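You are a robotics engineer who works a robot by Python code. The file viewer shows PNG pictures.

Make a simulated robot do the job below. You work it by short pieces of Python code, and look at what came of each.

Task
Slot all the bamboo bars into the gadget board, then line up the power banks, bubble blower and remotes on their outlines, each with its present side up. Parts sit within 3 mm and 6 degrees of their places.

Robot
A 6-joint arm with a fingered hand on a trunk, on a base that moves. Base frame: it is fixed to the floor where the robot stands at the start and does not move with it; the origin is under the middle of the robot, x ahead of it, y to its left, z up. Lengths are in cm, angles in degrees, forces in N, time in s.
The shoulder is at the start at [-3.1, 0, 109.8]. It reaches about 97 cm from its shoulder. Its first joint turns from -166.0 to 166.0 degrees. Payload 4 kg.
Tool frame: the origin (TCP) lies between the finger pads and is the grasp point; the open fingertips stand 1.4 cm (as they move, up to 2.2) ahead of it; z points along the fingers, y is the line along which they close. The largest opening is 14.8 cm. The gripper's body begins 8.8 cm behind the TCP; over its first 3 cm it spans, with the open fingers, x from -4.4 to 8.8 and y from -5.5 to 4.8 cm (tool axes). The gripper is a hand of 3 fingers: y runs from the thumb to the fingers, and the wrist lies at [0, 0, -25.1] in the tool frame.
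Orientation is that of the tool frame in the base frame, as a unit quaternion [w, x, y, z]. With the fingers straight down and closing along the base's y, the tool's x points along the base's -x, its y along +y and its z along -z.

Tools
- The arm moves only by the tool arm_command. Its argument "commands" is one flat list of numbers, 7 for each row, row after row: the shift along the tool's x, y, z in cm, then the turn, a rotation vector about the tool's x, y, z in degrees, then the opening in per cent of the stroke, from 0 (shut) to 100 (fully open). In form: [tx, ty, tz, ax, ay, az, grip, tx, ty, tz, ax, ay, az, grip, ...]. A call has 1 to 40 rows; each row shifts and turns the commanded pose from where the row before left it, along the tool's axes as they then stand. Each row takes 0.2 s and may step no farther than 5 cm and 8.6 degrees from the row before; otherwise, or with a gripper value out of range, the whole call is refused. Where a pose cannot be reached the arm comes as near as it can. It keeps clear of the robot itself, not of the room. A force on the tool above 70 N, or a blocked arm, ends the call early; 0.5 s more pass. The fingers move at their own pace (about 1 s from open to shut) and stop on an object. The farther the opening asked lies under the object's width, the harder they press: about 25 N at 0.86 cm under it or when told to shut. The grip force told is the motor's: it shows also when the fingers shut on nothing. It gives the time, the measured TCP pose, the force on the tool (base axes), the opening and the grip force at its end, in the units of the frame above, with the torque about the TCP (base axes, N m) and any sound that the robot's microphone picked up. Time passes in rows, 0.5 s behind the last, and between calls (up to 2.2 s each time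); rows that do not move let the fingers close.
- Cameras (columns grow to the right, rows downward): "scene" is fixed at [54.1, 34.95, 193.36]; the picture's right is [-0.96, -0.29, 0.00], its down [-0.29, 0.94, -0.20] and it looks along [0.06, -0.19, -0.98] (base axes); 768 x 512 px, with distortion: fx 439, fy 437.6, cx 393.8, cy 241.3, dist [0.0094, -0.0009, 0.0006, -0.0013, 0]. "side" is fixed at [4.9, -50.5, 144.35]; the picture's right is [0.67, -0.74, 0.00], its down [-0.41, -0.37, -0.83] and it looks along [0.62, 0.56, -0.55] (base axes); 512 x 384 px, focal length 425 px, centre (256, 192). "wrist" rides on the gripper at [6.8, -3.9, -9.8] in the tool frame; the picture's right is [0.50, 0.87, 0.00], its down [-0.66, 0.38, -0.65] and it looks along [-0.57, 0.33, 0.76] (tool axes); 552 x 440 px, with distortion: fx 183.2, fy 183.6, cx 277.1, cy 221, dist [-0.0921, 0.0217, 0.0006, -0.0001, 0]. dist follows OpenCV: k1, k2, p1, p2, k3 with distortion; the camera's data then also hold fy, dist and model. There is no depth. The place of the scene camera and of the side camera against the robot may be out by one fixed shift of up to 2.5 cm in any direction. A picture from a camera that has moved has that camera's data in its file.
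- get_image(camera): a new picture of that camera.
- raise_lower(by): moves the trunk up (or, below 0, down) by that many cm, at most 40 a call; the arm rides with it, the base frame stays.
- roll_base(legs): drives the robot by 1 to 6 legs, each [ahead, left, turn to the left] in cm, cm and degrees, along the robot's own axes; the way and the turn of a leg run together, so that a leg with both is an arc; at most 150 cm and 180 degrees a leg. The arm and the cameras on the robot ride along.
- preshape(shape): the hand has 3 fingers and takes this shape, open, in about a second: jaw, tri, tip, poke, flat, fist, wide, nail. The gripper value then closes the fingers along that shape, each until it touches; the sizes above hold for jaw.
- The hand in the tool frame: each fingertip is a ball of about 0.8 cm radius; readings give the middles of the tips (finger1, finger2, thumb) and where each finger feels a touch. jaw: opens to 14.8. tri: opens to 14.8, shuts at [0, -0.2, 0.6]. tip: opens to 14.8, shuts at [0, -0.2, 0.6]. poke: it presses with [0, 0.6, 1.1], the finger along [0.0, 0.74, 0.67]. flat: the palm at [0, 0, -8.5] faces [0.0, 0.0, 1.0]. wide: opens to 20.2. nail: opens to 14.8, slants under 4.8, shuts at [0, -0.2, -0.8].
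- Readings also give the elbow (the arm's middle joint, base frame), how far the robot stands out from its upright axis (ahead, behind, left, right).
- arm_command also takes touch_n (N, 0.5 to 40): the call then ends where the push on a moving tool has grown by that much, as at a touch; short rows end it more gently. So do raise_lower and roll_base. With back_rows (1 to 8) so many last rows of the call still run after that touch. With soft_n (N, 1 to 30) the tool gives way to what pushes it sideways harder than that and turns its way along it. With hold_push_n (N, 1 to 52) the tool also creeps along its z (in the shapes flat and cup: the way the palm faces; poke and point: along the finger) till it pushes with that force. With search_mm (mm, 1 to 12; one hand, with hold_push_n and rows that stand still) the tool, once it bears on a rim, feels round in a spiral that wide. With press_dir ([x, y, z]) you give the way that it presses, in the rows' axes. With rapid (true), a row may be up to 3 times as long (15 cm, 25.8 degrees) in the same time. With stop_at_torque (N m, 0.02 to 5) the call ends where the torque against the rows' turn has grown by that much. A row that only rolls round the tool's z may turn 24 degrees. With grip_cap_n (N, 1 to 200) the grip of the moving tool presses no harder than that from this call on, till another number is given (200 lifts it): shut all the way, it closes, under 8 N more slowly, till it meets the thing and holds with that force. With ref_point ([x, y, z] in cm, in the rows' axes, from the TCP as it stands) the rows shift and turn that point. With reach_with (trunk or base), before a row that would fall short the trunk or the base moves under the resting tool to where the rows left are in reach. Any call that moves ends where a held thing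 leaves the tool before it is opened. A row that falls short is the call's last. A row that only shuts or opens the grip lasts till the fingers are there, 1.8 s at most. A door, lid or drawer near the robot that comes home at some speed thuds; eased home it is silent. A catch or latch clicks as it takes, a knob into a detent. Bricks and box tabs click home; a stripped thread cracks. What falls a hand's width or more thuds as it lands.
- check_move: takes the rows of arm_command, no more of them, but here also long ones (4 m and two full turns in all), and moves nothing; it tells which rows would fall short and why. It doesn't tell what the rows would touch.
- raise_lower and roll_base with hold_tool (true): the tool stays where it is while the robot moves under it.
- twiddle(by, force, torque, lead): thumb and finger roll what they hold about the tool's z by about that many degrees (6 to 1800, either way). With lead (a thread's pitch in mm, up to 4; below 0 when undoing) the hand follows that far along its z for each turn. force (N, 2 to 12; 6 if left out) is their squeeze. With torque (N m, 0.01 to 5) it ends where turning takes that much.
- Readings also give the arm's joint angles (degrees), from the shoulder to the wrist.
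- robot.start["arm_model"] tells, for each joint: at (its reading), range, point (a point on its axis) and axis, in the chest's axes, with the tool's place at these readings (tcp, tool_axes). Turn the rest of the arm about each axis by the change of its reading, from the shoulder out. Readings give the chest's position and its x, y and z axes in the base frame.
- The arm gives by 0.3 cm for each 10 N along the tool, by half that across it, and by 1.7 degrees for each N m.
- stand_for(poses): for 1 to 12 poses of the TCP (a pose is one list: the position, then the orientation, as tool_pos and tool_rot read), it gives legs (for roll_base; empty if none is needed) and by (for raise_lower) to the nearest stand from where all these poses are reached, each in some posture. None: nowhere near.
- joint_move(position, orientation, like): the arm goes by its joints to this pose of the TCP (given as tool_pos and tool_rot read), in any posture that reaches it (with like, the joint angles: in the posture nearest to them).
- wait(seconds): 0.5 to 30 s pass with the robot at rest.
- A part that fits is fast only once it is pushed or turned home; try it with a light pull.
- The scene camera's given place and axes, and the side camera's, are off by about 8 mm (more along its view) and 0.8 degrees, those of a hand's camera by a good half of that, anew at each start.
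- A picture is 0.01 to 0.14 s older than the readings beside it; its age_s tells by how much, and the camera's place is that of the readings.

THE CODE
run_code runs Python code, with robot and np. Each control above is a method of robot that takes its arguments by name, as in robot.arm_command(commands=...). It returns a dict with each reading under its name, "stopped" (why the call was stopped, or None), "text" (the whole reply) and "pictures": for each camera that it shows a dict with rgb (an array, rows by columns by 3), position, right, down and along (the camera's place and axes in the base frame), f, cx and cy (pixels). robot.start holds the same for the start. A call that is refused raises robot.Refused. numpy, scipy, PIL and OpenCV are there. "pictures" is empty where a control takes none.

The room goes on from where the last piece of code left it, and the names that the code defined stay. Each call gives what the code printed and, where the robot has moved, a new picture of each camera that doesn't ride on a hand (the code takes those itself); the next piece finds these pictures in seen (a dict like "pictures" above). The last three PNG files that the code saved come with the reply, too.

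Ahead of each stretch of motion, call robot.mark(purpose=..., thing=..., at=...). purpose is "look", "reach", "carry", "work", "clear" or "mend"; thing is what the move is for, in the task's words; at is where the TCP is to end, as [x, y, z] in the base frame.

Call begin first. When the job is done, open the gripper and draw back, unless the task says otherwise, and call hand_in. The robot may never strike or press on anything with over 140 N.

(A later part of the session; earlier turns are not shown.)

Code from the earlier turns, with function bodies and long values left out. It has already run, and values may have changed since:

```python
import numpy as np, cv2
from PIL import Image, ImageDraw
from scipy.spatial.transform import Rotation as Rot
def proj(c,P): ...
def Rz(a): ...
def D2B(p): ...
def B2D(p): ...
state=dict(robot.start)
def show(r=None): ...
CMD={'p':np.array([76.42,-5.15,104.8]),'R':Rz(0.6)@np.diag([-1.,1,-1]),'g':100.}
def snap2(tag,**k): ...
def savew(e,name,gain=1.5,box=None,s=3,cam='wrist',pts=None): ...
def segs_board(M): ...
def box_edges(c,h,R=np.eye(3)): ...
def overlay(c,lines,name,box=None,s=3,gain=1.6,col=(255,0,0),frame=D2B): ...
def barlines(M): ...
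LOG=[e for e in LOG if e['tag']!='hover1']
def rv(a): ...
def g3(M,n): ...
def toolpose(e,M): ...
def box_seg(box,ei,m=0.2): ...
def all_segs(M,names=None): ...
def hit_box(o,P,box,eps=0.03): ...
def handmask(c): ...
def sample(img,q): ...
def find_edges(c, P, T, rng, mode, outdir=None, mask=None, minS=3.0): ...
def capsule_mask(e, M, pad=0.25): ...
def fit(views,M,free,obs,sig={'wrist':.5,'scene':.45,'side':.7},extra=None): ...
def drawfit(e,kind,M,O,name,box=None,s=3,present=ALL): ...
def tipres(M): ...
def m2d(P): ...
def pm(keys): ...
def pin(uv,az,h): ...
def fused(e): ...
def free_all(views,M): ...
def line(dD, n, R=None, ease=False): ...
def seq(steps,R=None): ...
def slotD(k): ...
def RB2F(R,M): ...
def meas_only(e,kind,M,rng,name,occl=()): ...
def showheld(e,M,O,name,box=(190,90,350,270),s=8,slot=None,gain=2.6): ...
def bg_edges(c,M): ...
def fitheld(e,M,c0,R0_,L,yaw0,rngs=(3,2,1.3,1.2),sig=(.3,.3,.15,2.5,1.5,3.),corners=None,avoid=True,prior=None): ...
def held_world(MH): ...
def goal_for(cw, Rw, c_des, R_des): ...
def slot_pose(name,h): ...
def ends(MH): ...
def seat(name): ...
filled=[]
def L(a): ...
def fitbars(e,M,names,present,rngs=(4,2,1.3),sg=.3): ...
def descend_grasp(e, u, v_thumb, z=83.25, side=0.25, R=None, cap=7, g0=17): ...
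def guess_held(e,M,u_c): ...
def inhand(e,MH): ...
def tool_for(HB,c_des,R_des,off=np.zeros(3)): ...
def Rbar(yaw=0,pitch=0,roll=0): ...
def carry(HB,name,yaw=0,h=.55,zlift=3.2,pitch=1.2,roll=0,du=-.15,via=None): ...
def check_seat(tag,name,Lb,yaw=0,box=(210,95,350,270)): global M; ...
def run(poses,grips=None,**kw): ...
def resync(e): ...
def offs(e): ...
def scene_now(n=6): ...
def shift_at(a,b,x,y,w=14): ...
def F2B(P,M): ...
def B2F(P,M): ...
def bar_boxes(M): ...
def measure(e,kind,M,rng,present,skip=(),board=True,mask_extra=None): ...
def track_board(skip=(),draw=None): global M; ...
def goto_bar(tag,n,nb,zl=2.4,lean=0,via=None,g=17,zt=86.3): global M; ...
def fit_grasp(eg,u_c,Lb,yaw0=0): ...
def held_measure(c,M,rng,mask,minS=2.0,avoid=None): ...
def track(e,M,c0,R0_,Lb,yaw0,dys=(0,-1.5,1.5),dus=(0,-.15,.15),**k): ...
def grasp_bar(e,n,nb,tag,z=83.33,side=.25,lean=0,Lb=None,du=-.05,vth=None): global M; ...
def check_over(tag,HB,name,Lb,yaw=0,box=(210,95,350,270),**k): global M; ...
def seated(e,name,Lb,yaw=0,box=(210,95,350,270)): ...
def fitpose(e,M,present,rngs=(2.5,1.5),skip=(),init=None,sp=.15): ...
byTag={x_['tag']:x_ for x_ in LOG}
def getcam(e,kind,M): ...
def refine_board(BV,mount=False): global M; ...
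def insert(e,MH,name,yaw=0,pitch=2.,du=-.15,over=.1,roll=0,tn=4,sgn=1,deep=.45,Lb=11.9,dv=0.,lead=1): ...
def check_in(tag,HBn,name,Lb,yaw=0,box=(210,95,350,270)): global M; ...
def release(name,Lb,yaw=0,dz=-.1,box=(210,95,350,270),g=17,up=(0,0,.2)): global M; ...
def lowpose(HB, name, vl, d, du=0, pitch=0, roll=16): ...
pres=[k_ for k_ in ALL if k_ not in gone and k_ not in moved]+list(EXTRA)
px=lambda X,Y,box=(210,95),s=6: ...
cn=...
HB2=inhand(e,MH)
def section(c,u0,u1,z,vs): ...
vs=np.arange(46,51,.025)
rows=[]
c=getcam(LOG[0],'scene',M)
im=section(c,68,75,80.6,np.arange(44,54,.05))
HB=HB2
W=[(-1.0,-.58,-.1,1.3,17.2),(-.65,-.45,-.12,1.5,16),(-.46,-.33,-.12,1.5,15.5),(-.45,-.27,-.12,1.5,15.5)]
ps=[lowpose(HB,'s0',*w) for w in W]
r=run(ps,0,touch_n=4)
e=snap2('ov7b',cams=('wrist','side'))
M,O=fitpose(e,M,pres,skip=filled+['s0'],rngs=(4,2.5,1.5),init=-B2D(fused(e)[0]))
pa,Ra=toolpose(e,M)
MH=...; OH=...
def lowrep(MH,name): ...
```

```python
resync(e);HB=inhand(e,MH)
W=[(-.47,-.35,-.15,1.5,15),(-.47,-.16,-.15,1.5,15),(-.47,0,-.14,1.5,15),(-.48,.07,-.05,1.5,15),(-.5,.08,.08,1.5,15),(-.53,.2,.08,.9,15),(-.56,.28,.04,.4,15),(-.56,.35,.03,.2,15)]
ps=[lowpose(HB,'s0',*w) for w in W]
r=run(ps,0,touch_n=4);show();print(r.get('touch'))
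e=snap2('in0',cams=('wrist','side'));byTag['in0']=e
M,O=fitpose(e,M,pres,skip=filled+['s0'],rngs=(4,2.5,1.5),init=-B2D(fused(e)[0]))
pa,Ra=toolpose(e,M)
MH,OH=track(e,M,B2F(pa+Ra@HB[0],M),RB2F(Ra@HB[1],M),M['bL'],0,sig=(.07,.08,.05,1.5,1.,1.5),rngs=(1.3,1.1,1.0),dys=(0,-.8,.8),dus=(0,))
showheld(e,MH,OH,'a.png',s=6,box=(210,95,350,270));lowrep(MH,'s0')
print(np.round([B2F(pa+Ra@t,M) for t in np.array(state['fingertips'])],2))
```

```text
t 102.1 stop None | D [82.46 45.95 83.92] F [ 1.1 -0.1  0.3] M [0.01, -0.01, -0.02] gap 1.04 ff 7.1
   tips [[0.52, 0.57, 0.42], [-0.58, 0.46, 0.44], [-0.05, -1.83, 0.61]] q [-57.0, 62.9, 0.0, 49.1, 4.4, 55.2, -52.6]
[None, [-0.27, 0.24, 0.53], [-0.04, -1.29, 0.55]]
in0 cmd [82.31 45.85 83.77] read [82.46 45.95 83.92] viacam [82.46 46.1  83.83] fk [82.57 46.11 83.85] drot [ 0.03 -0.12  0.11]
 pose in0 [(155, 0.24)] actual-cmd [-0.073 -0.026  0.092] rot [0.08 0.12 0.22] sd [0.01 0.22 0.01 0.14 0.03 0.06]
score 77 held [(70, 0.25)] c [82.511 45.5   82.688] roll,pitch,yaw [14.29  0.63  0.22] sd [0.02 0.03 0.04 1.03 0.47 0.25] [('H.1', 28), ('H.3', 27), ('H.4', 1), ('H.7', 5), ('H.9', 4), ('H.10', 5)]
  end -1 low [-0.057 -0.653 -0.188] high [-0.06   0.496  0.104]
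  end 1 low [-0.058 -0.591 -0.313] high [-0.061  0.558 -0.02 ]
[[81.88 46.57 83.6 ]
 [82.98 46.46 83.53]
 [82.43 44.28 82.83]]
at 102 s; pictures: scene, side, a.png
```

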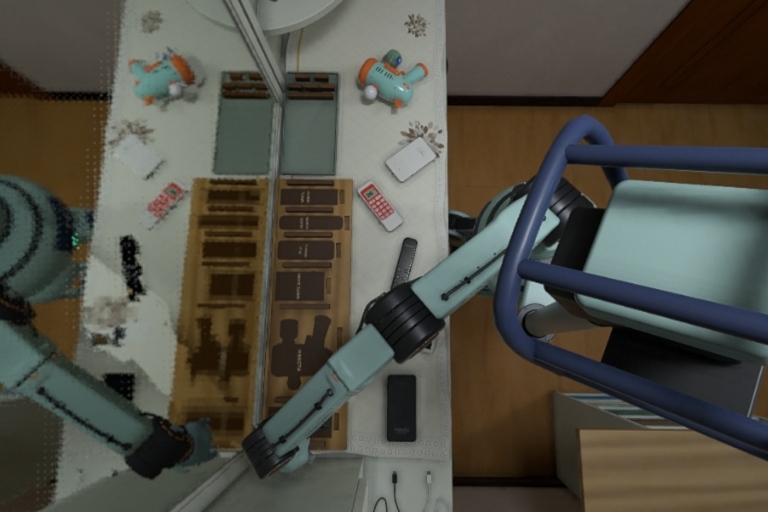

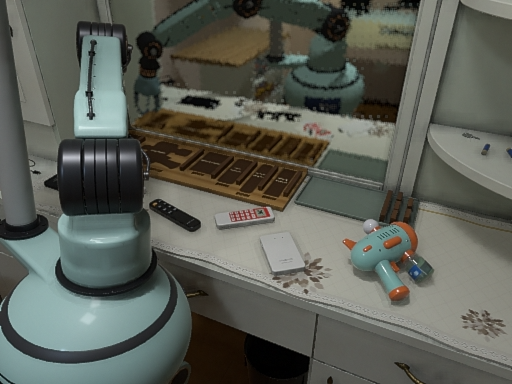

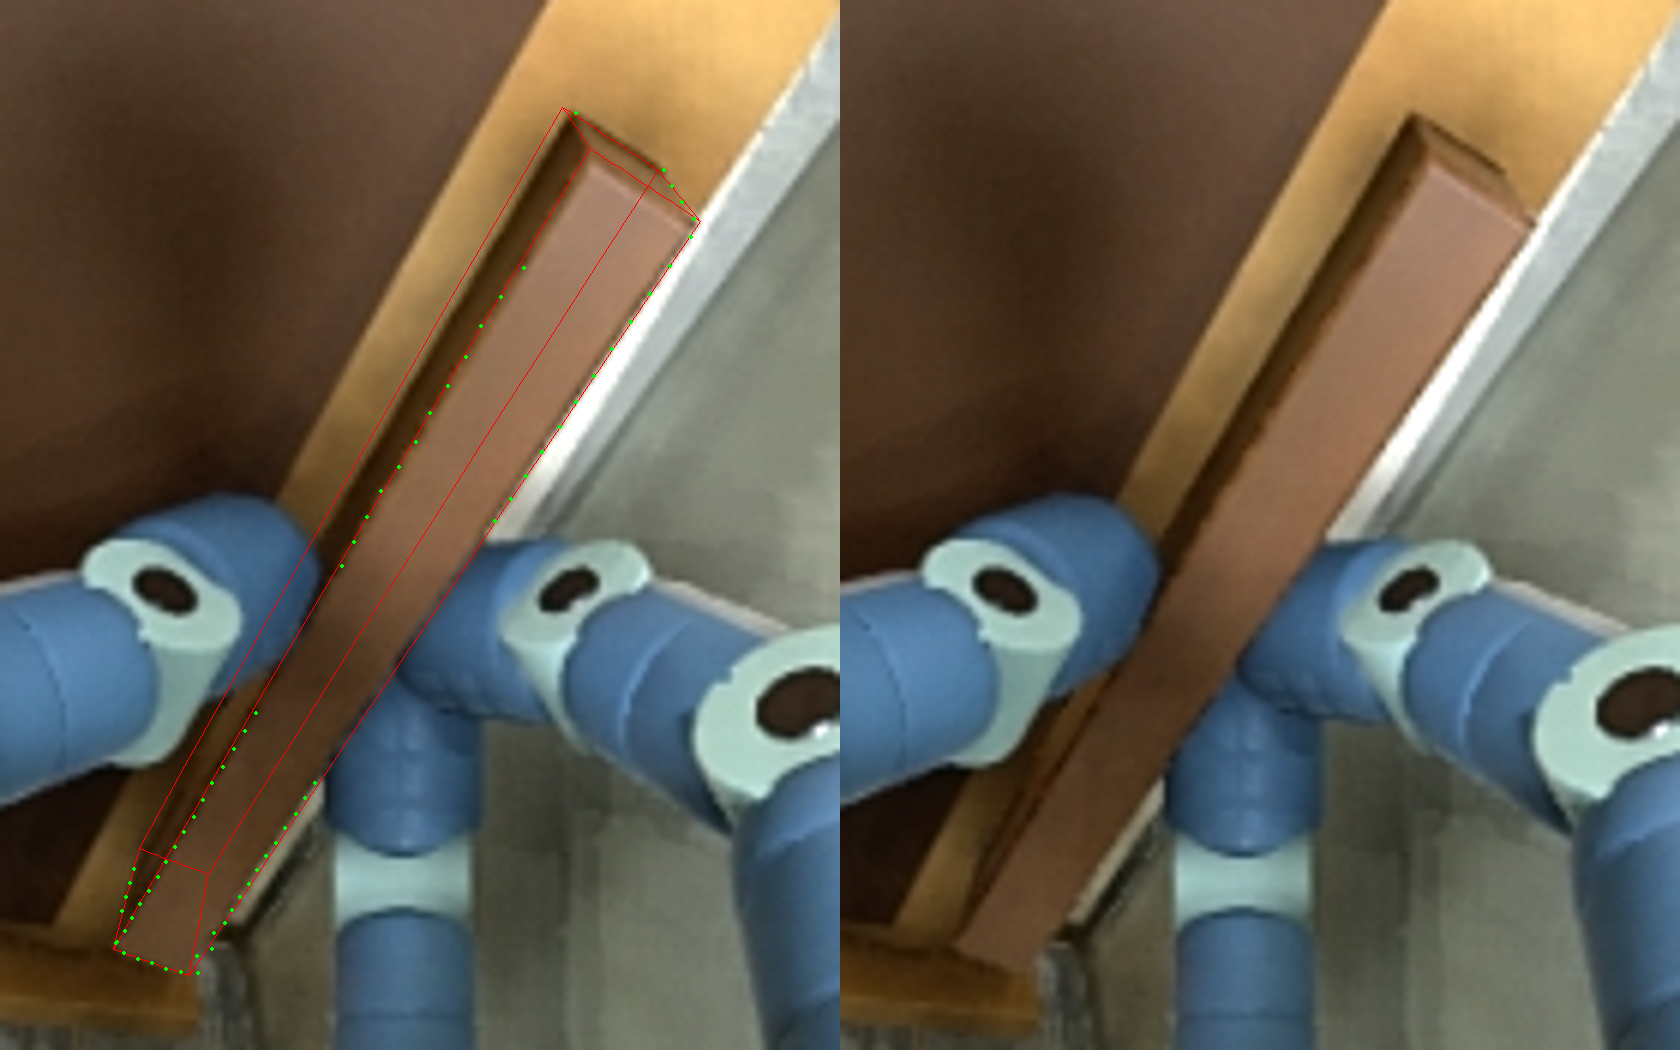

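```python
p=CMD['p']+D2B([0,.07,-.14]);R=CMD['R']
robot.mark(purpose='clear',thing='bamboo bar',at=L(p+D2B([0,-1,2.5])))
r=run([(p,R),(p,R),(p+D2B([0,-.02,.1]),R)],[0,16,16]);show();print(r.get('touch'))
e=snap2('rels0',cams=('wrist','side'))
M,O=fitpose(e,M,pres,skip=filled+['s0'],rngs=(4,2.5,1.5),init=-B2D(fused(e)[0]))
ok=seated(e,'s0',M['bL'],0)
```

```text
t 103.6 stop None | D [82.46 46.   83.93] F [-0.1  1.1  3.1] M [-0.04, 0.0, 0.0] gap 3.07 ff 0.1
   tips [[1.71, 1.05, 0.6], [-1.76, 0.95, 0.59], [0.01, -2.58, 0.5]] q [-57.0, 63.0, 0.0, 48.9, 4.4, 55.3, -52.5]
[None, None, [-0.39, -2.64, 1.39]]
rels0 cmd [82.31 45.9  83.73] read [82.46 46.   83.93] viacam [82.52 45.97 83.98] fk [82.58 46.14 83.85] drot [ 0.03 -0.12  0.11]
 pose rels0 [(161, 0.2)] actual-cmd [-0.093 -0.199  0.206] rot [0.01 0.03 0.19] sd [0.01 0.19 0.01 0.13 0.02 0.06]
  seated top edges {'H.1': (4, 1.71), 'H.3': (19, 0.39), 'H.7': (4, 0.69)}
at 106 s; pictures: scene, side, a.png
```

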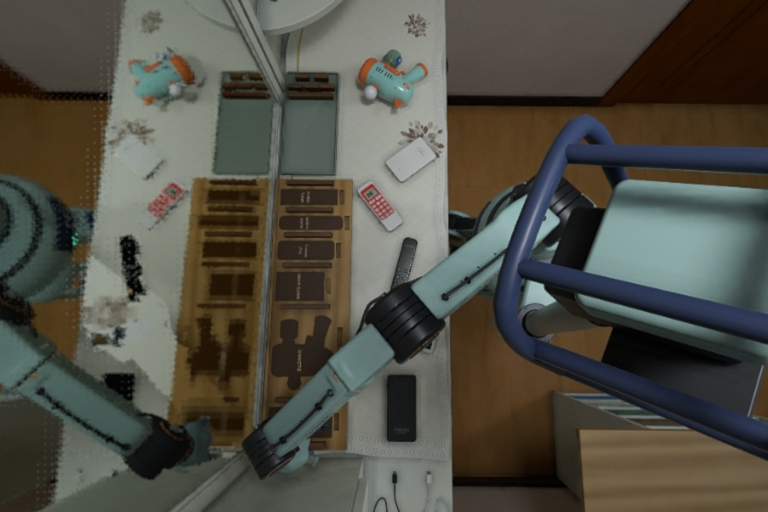

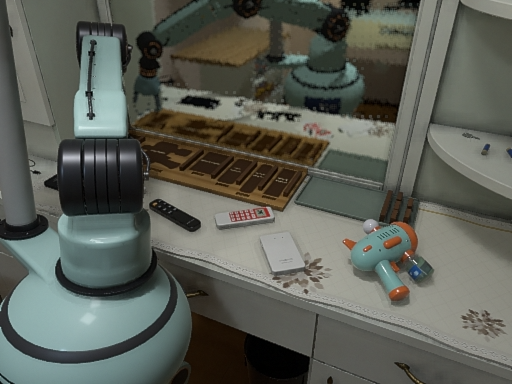

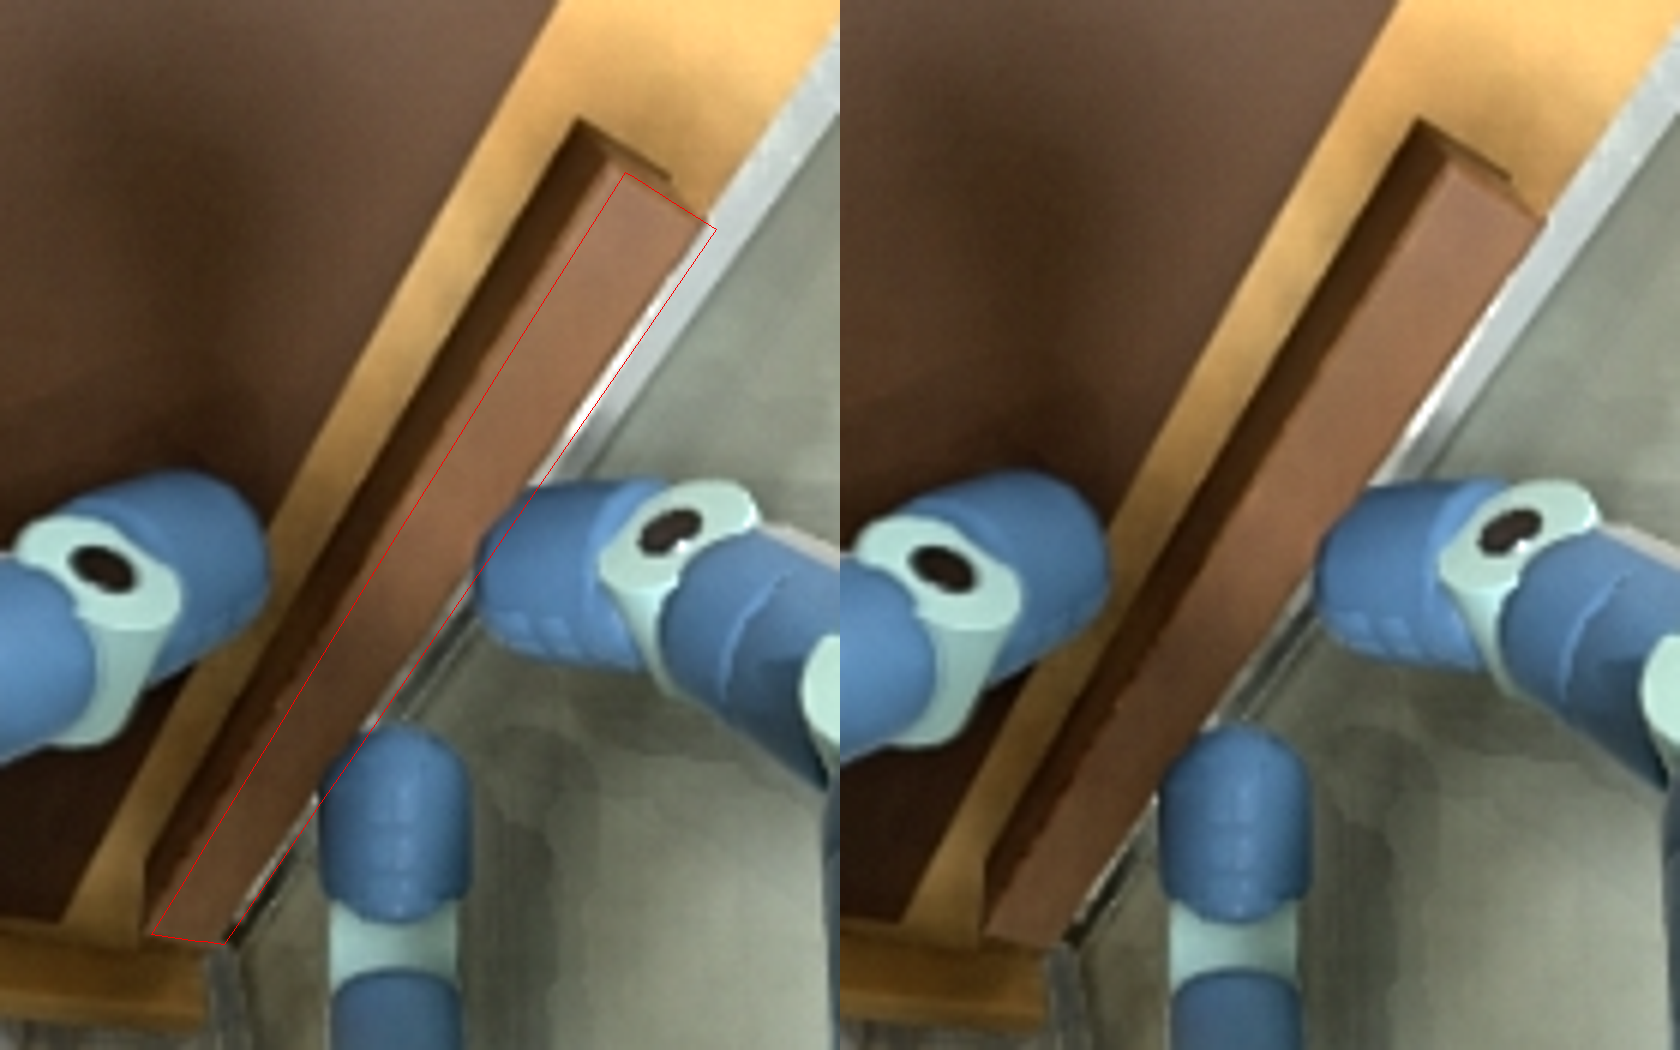

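```python
cs=B2F(slot_pose('s0',-.65),M)
cn=[((-1,-1,1),px(1448-840,162)),((-1,1,1),px(1548-840,220)),((1,-1,1),px(985-840,935)),((1,1,1),px(1058-840,950))]
def fit_top(e,cs,Lb,yaw,cn,sig=(.1,.1,.3,8,1.5,1.)):
    M2=dict(M);M2['HL']=Lb;M2['Hyaw0']=yaw;F={};c=getcam(e,'wrist',M)
    for i,a in enumerate('xyz'): M2['H'+a]=cs[i];M2['Hr'+a]=0.;F['H'+a]=(cs[i],sig[i]);F['Hr'+a]=(0.,sig[3+i])
    def ex(M3):
        cc,h,R=bar_boxes(M3)['H'];return np.concatenate([(proj(c,F2B(cc+R@(h*np.array(sg)),M3))-uv)/0.5 for sg,uv in cn])
    M2,st,s_=fit([],M2,F,[],extra=ex);print(np.round(ex(M2),1),np.round(g3(M2,'H')-cs,3),np.round(g3(M2,'Hr'),2),np.round([s_[k] for k in F],2));return M2
M2=fit_top(e,cs,M['bL'],0,cn);lowrep(M2,'s0')
MH,OH=fitheld(e,M,g3(M2,'H'),rv(g3(M2,'Hr')),M['bL'],0,sig=(.1,.1,.2,5,1.,1.),rngs=(1.2,1.0),corners=cn,avoid=False)
lowrep(MH,'s0');showheld(e,MH,OH,'a.png',s=6,box=(210,95,350,270))
drawfit(e,'wrist',M,O,'c.png',(60,0,440,280),3)
```

```text
[ 0.5 -0.5 -0.5  0.7 -0.  -0.1  0.3  0. ] [-0.005 -0.061 -0.018] [ 4.88 -0.4   0.29] [0.03 2.46 0.07 0.75 0.09 0.42]
  end -1 low [ 0.006 -0.592 -0.757] high [-0.001  0.589 -0.656]
  end 1 low [ 0.005 -0.535 -0.671] high [-0.001  0.647 -0.571]
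[ 0.3 -0.4 -0.3  0.4 -0.  -0.   0.1  0. ]
 held [(96, 0.22)] c [82.509 45.693 82.244] roll,pitch,yaw [6.11 0.2  0.43] sd [0.01 0.03 0.05 0.73 0.46 0.25] [('H.0', 9), ('H.1', 36), ('H.3', 29), ('H.4', 6), ('H.7', 4), ('H.9', 6), ('H.10', 6)]
  end -1 low [-0.048 -0.635 -0.618] high [-0.057  0.545 -0.492]
  end 1 low [-0.049 -0.544 -0.655] high [-0.057  0.635 -0.529]
at 106 s; pictures: a.png, c.png
```

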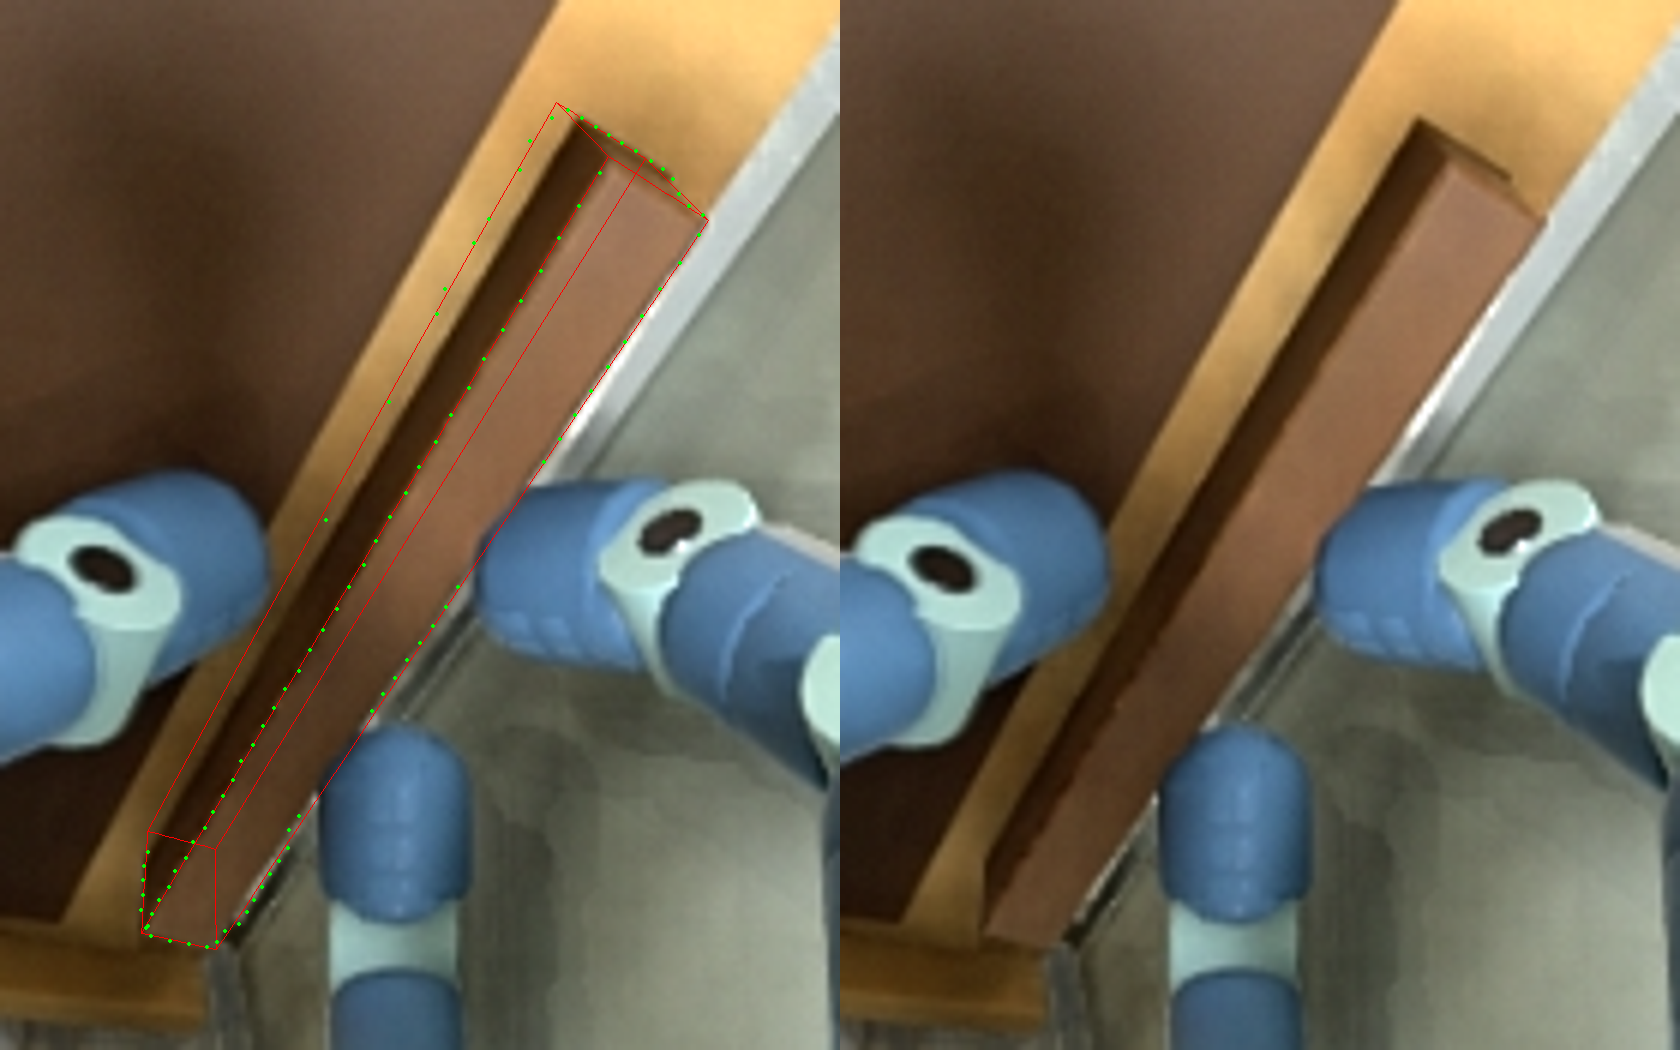

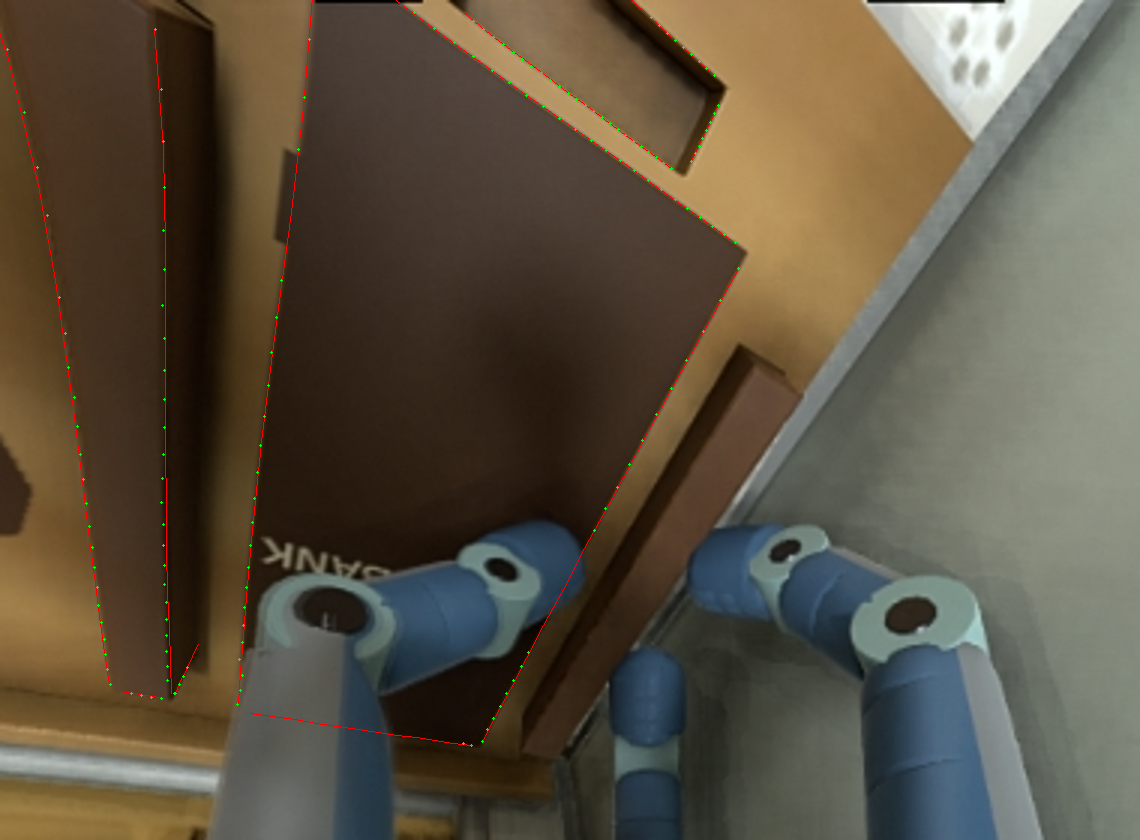

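```python
def fit_seated(e,name,Lb,yaw=0,roll0=0,dv0=0,rngs=(2.2,1.4,1.0),verbose=True):
    cs=B2F(slot_pose(name,-.7),M);c=getcam(e,'wrist',M);M2=dict(M);M2['HL']=Lb;M2['Hyaw0']=yaw;F={};sig=(.1,.15,.15,6,1.,.6)
    c1=cs+Rz(yaw)@np.array([0,dv0,0])
    for i,a in enumerate('xyz'): M2['H'+a]=c1[i];M2['Hr'+a]=[roll0,0,0][i];F['H'+a]=(cs[i],sig[i]);F['Hr'+a]=(0.,sig[3+i])
    a_=c['rgb'];mask=(cv2.dilate(((a_[...,2]>a_[...,0]*1.2+2)&(a_[...,2]>15)).astype(np.uint8),np.ones((5,5),np.uint8))>0)
    for rng in rngs:
        O=[]
        for o in held_measure(c,M2,rng,mask):
            S=all_segs(M2,{o[0]})[o[0]];z=S[0][2]+o[1]*(S[1][2]-S[0][2]);k=z>M['zb']+.15
            if k.sum()>1: O.append((o[0],)+tuple(x[k] for x in o[1:]))
        M2,st,s_=fit([(e,'wrist')],M2,F,[O])
    if verbose: print(name,st,'off',np.round(g3(M2,'H')-cs,3),'rpy',np.round(g3(M2,'Hr'),2),'sd',np.round([s_[k] for k in F],2),[(o[0],len(o[1])) for o in O])
    return M2,O
for t,n in [('rels424','s4'),('rels329','s3'),('rels234','s2'),('rels139','s1')]:
    ee=[x for x in LOG if x['tag']==t][0];fit_seated(ee,n,M['bL'])
for r0 in(0,3,6): M2,O2=fit_seated(e,'s0',M['bL'],roll0=r0,dv0=-.15+.017*r0)
showheld(e,M2,O2,'a.png',s=6,box=(210,95,350,270))
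ee=[x for x in LOG if x['tag']=='rels139'][0];M3,O3=fit_seated(ee,'s1',M['bL']);showheld(ee,M3,O3,'b.png',s=6,box=(210,95,350,270))
```

```text
s4 [(32, 0.26)] off [0.012 0.125 0.034] rpy [ 5.14 -0.04  0.09] sd [0.09 3.19 0.05 0.86 0.09 0.26] [('H.3', 25), ('H.7', 4), ('H.10', 3)]
s3 [(34, 0.22)] off [0.013 0.062 0.017] rpy [3.34 0.02 0.03] sd [0.09 3.25 0.05 0.86 0.1  0.25] [('H.3', 27), ('H.7', 4), ('H.10', 3)]
s2 [(62, 0.23)] off [-0.062 -0.006  0.023] rpy [ 1.43  0.12 -0.23] sd [0.03 1.88 0.04 0.73 0.08 0.22] [('H.1', 17), ('H.3', 35), ('H.7', 4), ('H.9', 2), ('H.10', 4)]
s1 [(68, 0.22)] off [0.023 0.027 0.023] rpy [ 0.23 -0.18 -0.24] sd [0.09 2.01 0.04 0.82 0.09 0.23] [('H.1', 32), ('H.3', 28), ('H.7', 4), ('H.10', 4)]
s0 [(75, 0.16)] off [-0.022 -0.085  0.048] rpy [ 5.43 -0.41  0.03] sd [0.02 1.78 0.05 0.62 0.06 0.35] [('H.1', 36), ('H.3', 29), ('H.7', 4), ('H.9', 3), ('H.10', 3)]
s0 [(75, 0.16)] off [-0.021 -0.084  0.047] rpy [ 5.43 -0.41  0.03] sd [0.02 1.78 0.05 0.62 0.06 0.35] [('H.1', 36), ('H.3', 29), ('H.7', 4), ('H.9', 3), ('H.10', 3)]
s0 [(75, 0.15)] off [-0.021 -0.084  0.047] rpy [ 5.45 -0.41  0.03] sd [0.02 1.78 0.05 0.62 0.06 0.35] [('H.1', 36), ('H.3', 29), ('H.7', 4), ('H.9', 3), ('H.10', 3)]
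s1 [(68, 0.22)] off [0.023 0.027 0.023] rpy [ 0.23 -0.18 -0.24] sd [0.09 2.01 0.04 0.82 0.09 0.23] [('H.1', 32), ('H.3', 28), ('H.7', 4), ('H.10', 4)]
at 106 s; pictures: a.png, b.png
```

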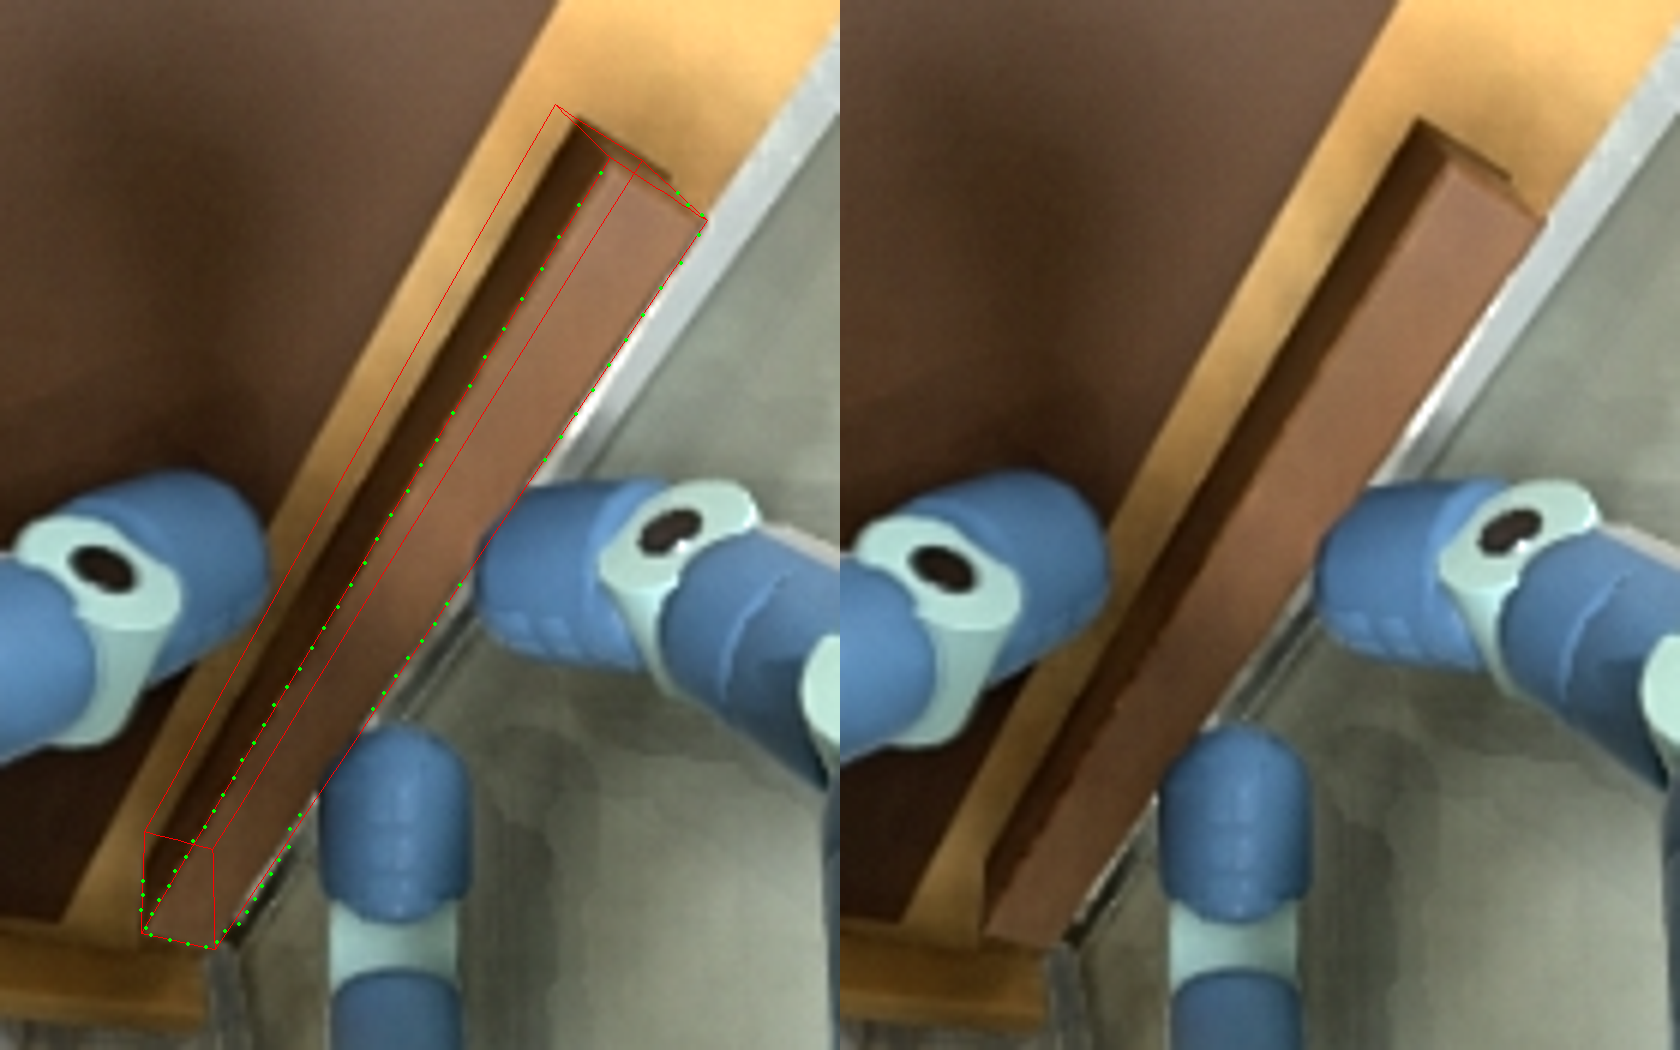

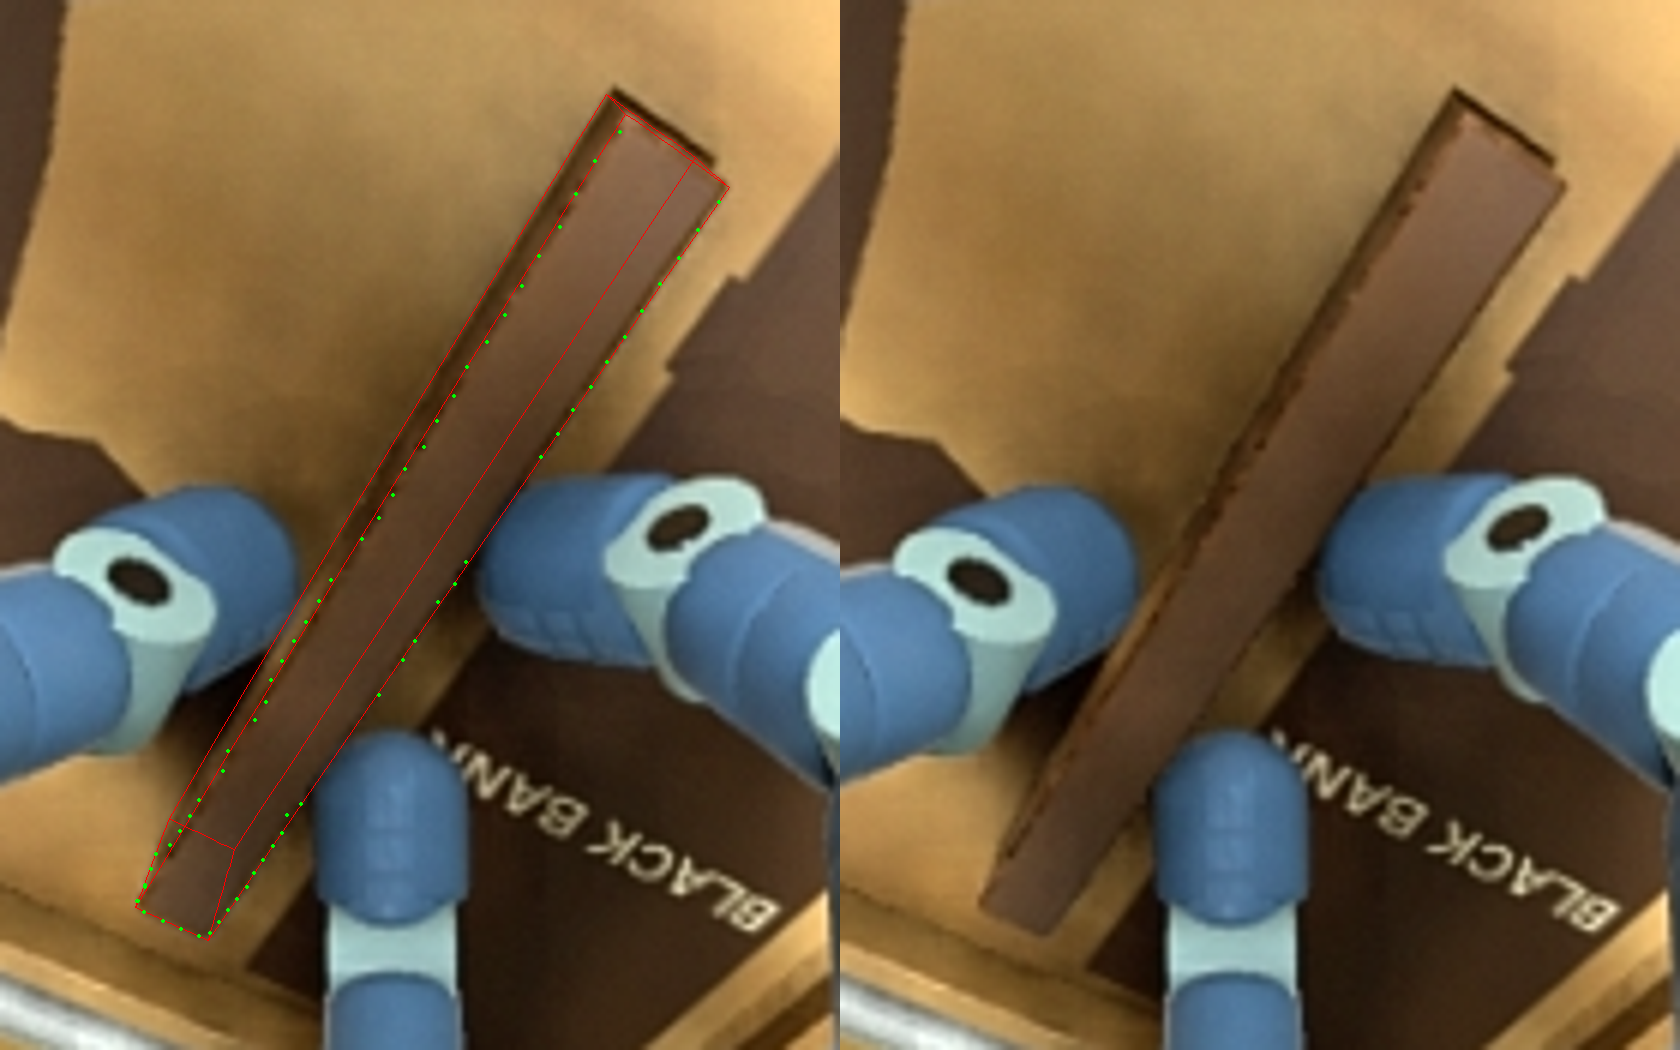

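```python
e=snap2('rels0b',cams=('wrist',))
M,O=fitpose(e,M,pres,skip=filled+['s0'],rngs=(4,2.5,1.5),init=-B2D(fused(e)[0]))
M2,O2=fit_seated(e,'s0',M['bL'],roll0=3,dv0=-.1)
pa,Ra=toolpose(e,M);print(np.round([B2F(pa+Ra@t,M) for t in np.array(state['fingertips'])],2));c_,h_,R_=bar_boxes(M2)['H'];print([np.round(c_+R_@(h_*[0,s,1]),2) for s in(-1,1)])
```

```text
rels0b cmd [82.31 45.9  83.73] read [82.46 46.   83.93] viacam [82.58 46.1  83.95] fk [82.58 46.14 83.85] drot [ 0.03 -0.12  0.11]
 pose rels0b [(158, 0.24)] actual-cmd [-0.048 -0.094  0.21 ] rot [0.02 0.12 0.17] sd [0.01 0.19 0.01 0.14 0.03 0.06]
s0 [(75, 0.15)] off [-0.015 -0.053  0.056] rpy [ 2.87 -0.29 -0.11] sd [0.02 1.78 0.05 0.61 0.06 0.36] [('H.1', 36), ('H.3', 28), ('H.7', 4), ('H.9', 3), ('H.10', 4)]
[[80.72 47.06 83.64]
 [84.19 46.95 83.56]
 [82.39 43.51 82.84]]
[array([82.54, 45.11, 83.18]), array([82.54, 46.29, 83.24])]
at 107 s; pictures: none, as the robot has not moved
```

```python
for i in range(2):
    e=snap2('rels0c%d'%i,cams=('wrist',),n=6)
    M,O=fitpose(e,M,pres,skip=filled+['s0'],rngs=(4,2.5,1.5),init=-B2D(fused(e)[0]))
    M2,O2=fit_seated(e,'s0',M['bL'],roll0=3,dv0=-.1)
showheld(e,M2,O2,'a.png',s=6,box=(210,95,350,270))
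```

```text
rels0c0 cmd [82.31 45.9  83.73] read [82.46 46.   83.93] viacam [82.58 46.1  83.95] fk [82.58 46.14 83.85] drot [ 0.03 -0.12  0.11]
 pose rels0c0 [(159, 0.24)] actual-cmd [-0.048 -0.094  0.209] rot [0.02 0.12 0.17] sd [0.01 0.19 0.01 0.14 0.03 0.06]
s0 [(75, 0.19)] off [-0.015 -0.052  0.052] rpy [ 2.77 -0.28 -0.11] sd [0.02 1.77 0.05 0.61 0.06 0.36] [('H.1', 36), ('H.3', 28), ('H.7', 4), ('H.9', 3), ('H.10', 4)]
rels0c1 cmd [82.31 45.9  83.73] read [82.46 46.   83.93] viacam [82.58 46.1  83.95] fk [82.58 46.14 83.85] drot [ 0.03 -0.12  0.11]
 pose rels0c1 [(158, 0.24)] actual-cmd [-0.047 -0.094  0.211] rot [0.02 0.12 0.17] sd [0.01 0.19 0.01 0.14 0.03 0.06]
s0 [(75, 0.18)] off [-0.014 -0.052  0.056] rpy [ 2.9  -0.3  -0.11] sd [0.02 1.77 0.05 0.61 0.06 0.36] [('H.1', 36), ('H.3', 28), ('H.7', 4), ('H.9', 3), ('H.10', 4)]
at 107 s; pictures: a.png
```

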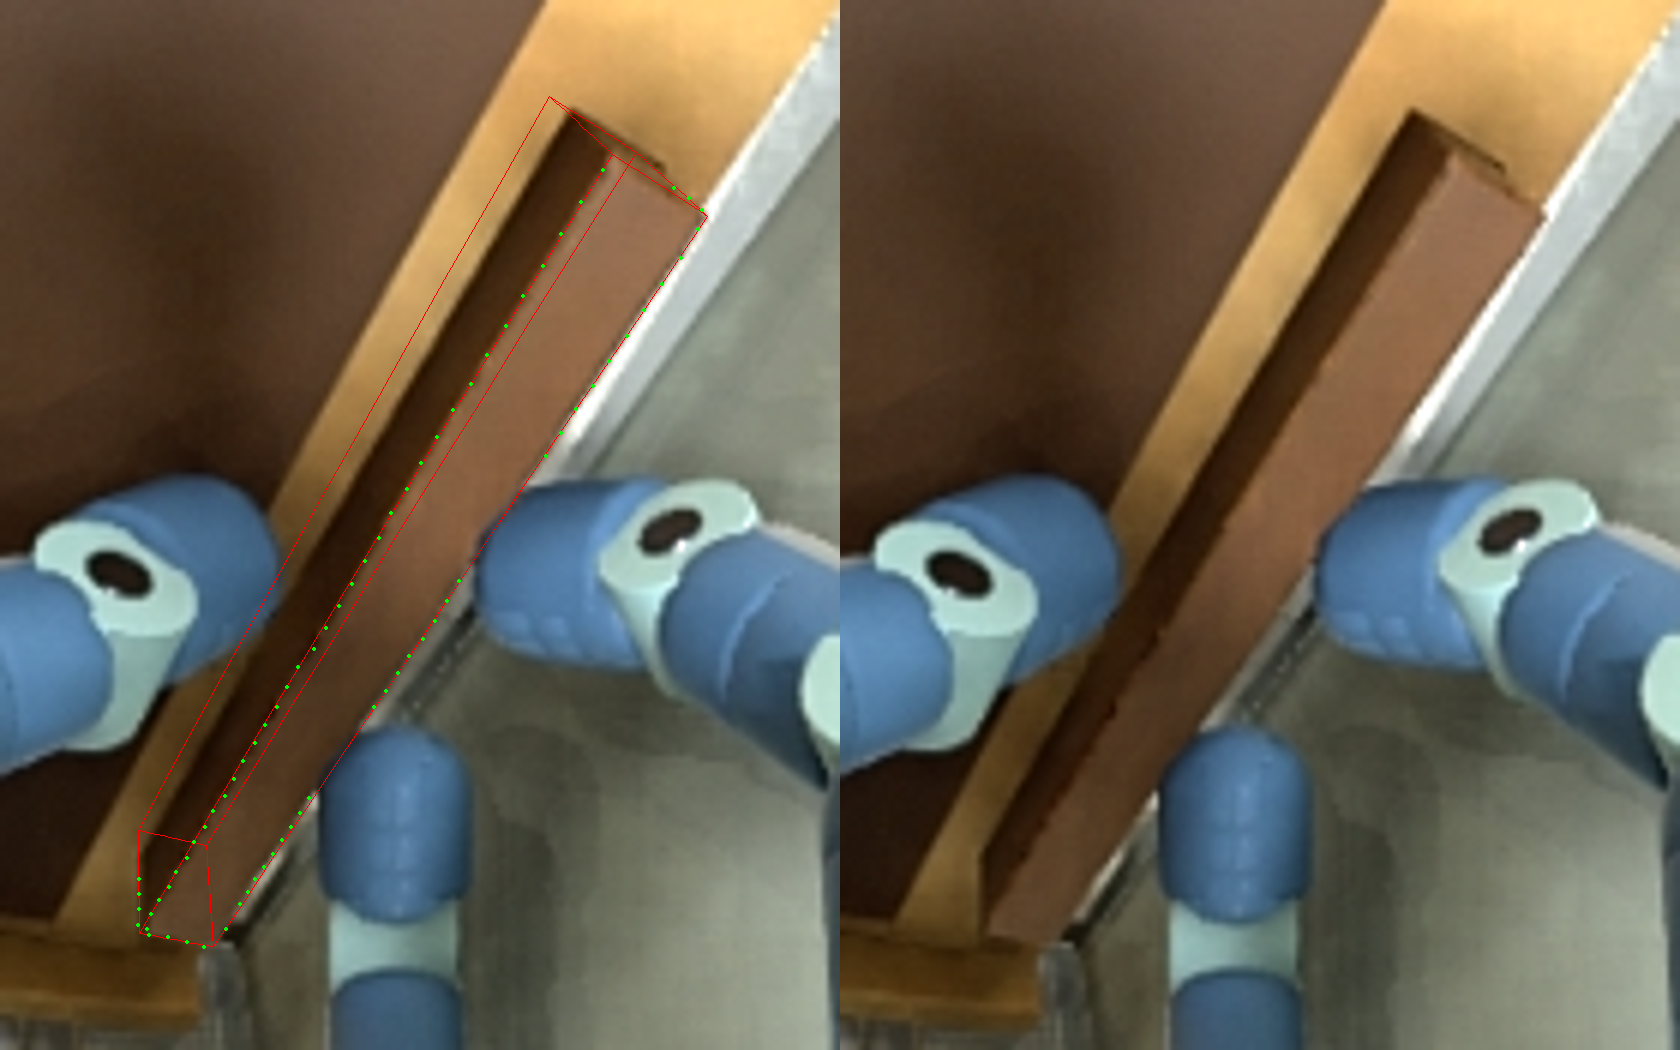

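```python
seat('s0');resync(e)
B=bar_boxes(M);print(np.round(m2d(B['L7'][0]),2),np.round(m2d(B['S1'][0]),2))
```

```text
[ 84.18 -42.95  81.93] [ 84.04 -45.82  81.93]
at 107 s; pictures: none, as the robot has not moved
```

```python
c0=B2D(CMD['p'])
e=goto_bar('hov8','L7',['S0','S1','S3'],zl=2.2,via=[(D2B(c0+[0,-5,3.2]),CMD['R'])],g=16)
B=bar_boxes(M)
for n in ['L7','S0','S1','S2','S3','S4']: print(n,np.round(m2d(B[n][0]),2))
print(np.round(B2D(toolpose(e,M)[0]),2))
```

```text
26 every row is in reach
t 112.4 stop None | D [ 84.44 -42.33  85.11] F [ 0.   0.7 -0.1] M [0.0, 0.03, 0.04] gap 2.43 ff 0.1
   tips [[1.71, 1.05, 0.6], [-1.76, 0.95, 0.59], [0.01, -2.01, 0.59]] q [19.3, 51.2, 0.0, 62.8, 3.8, 57.5, -127.2]
 board [(378, 0.1)] Fx 0.094 Fy -0.112 dyaw 0.333 [0.013 0.014 0.037]
hov8 cmd [ 84.13 -42.45  84.9 ] read [ 84.44 -42.33  85.11] viacam [ 84.34 -42.21  85.06] fk [ 84.44 -42.22  85.09] drot [ 0.15 -0.21 -0.27]
 pose hov8 [(186, 0.11)] actual-cmd [0.323 0.105 0.166] rot [ 0.09 -0.18 -0.25] sd [0.03 0.08 0.01 0.11 0.04 0.05]
 bars [(214, 0.17)] {'bdu7': (-0.02, 0.05), 'bdv7': (-0.27, 0.01), 'bdy7': (0.27, 0.19), 'Su0': (79.44, 0.02), 'Sv0': (-45.73, 0.01), 'Sdy0': (0.28, 0.56), 'Su1': (83.68, 0.02), 'Sv1': (-45.76, 0.02), 'Sdy1': (0.88, 0.8), 'Su3': (81.25, 0.01), 'Sv3': (-48.65, 0.01), 'Sdy3': (0.38, 0.36)}
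L7 [ 84.1  -43.18  81.93]
S0 [ 79.69 -45.74  81.93]
S1 [ 83.92 -45.75  81.93]
S2 [ 88.53 -45.75  81.93]
S3 [ 81.5  -48.66  81.93]
S4 [ 86.7  -48.65  81.93]
[ 84.45 -42.35  85.07]
at 112 s; pictures: scene, side, c.png
```

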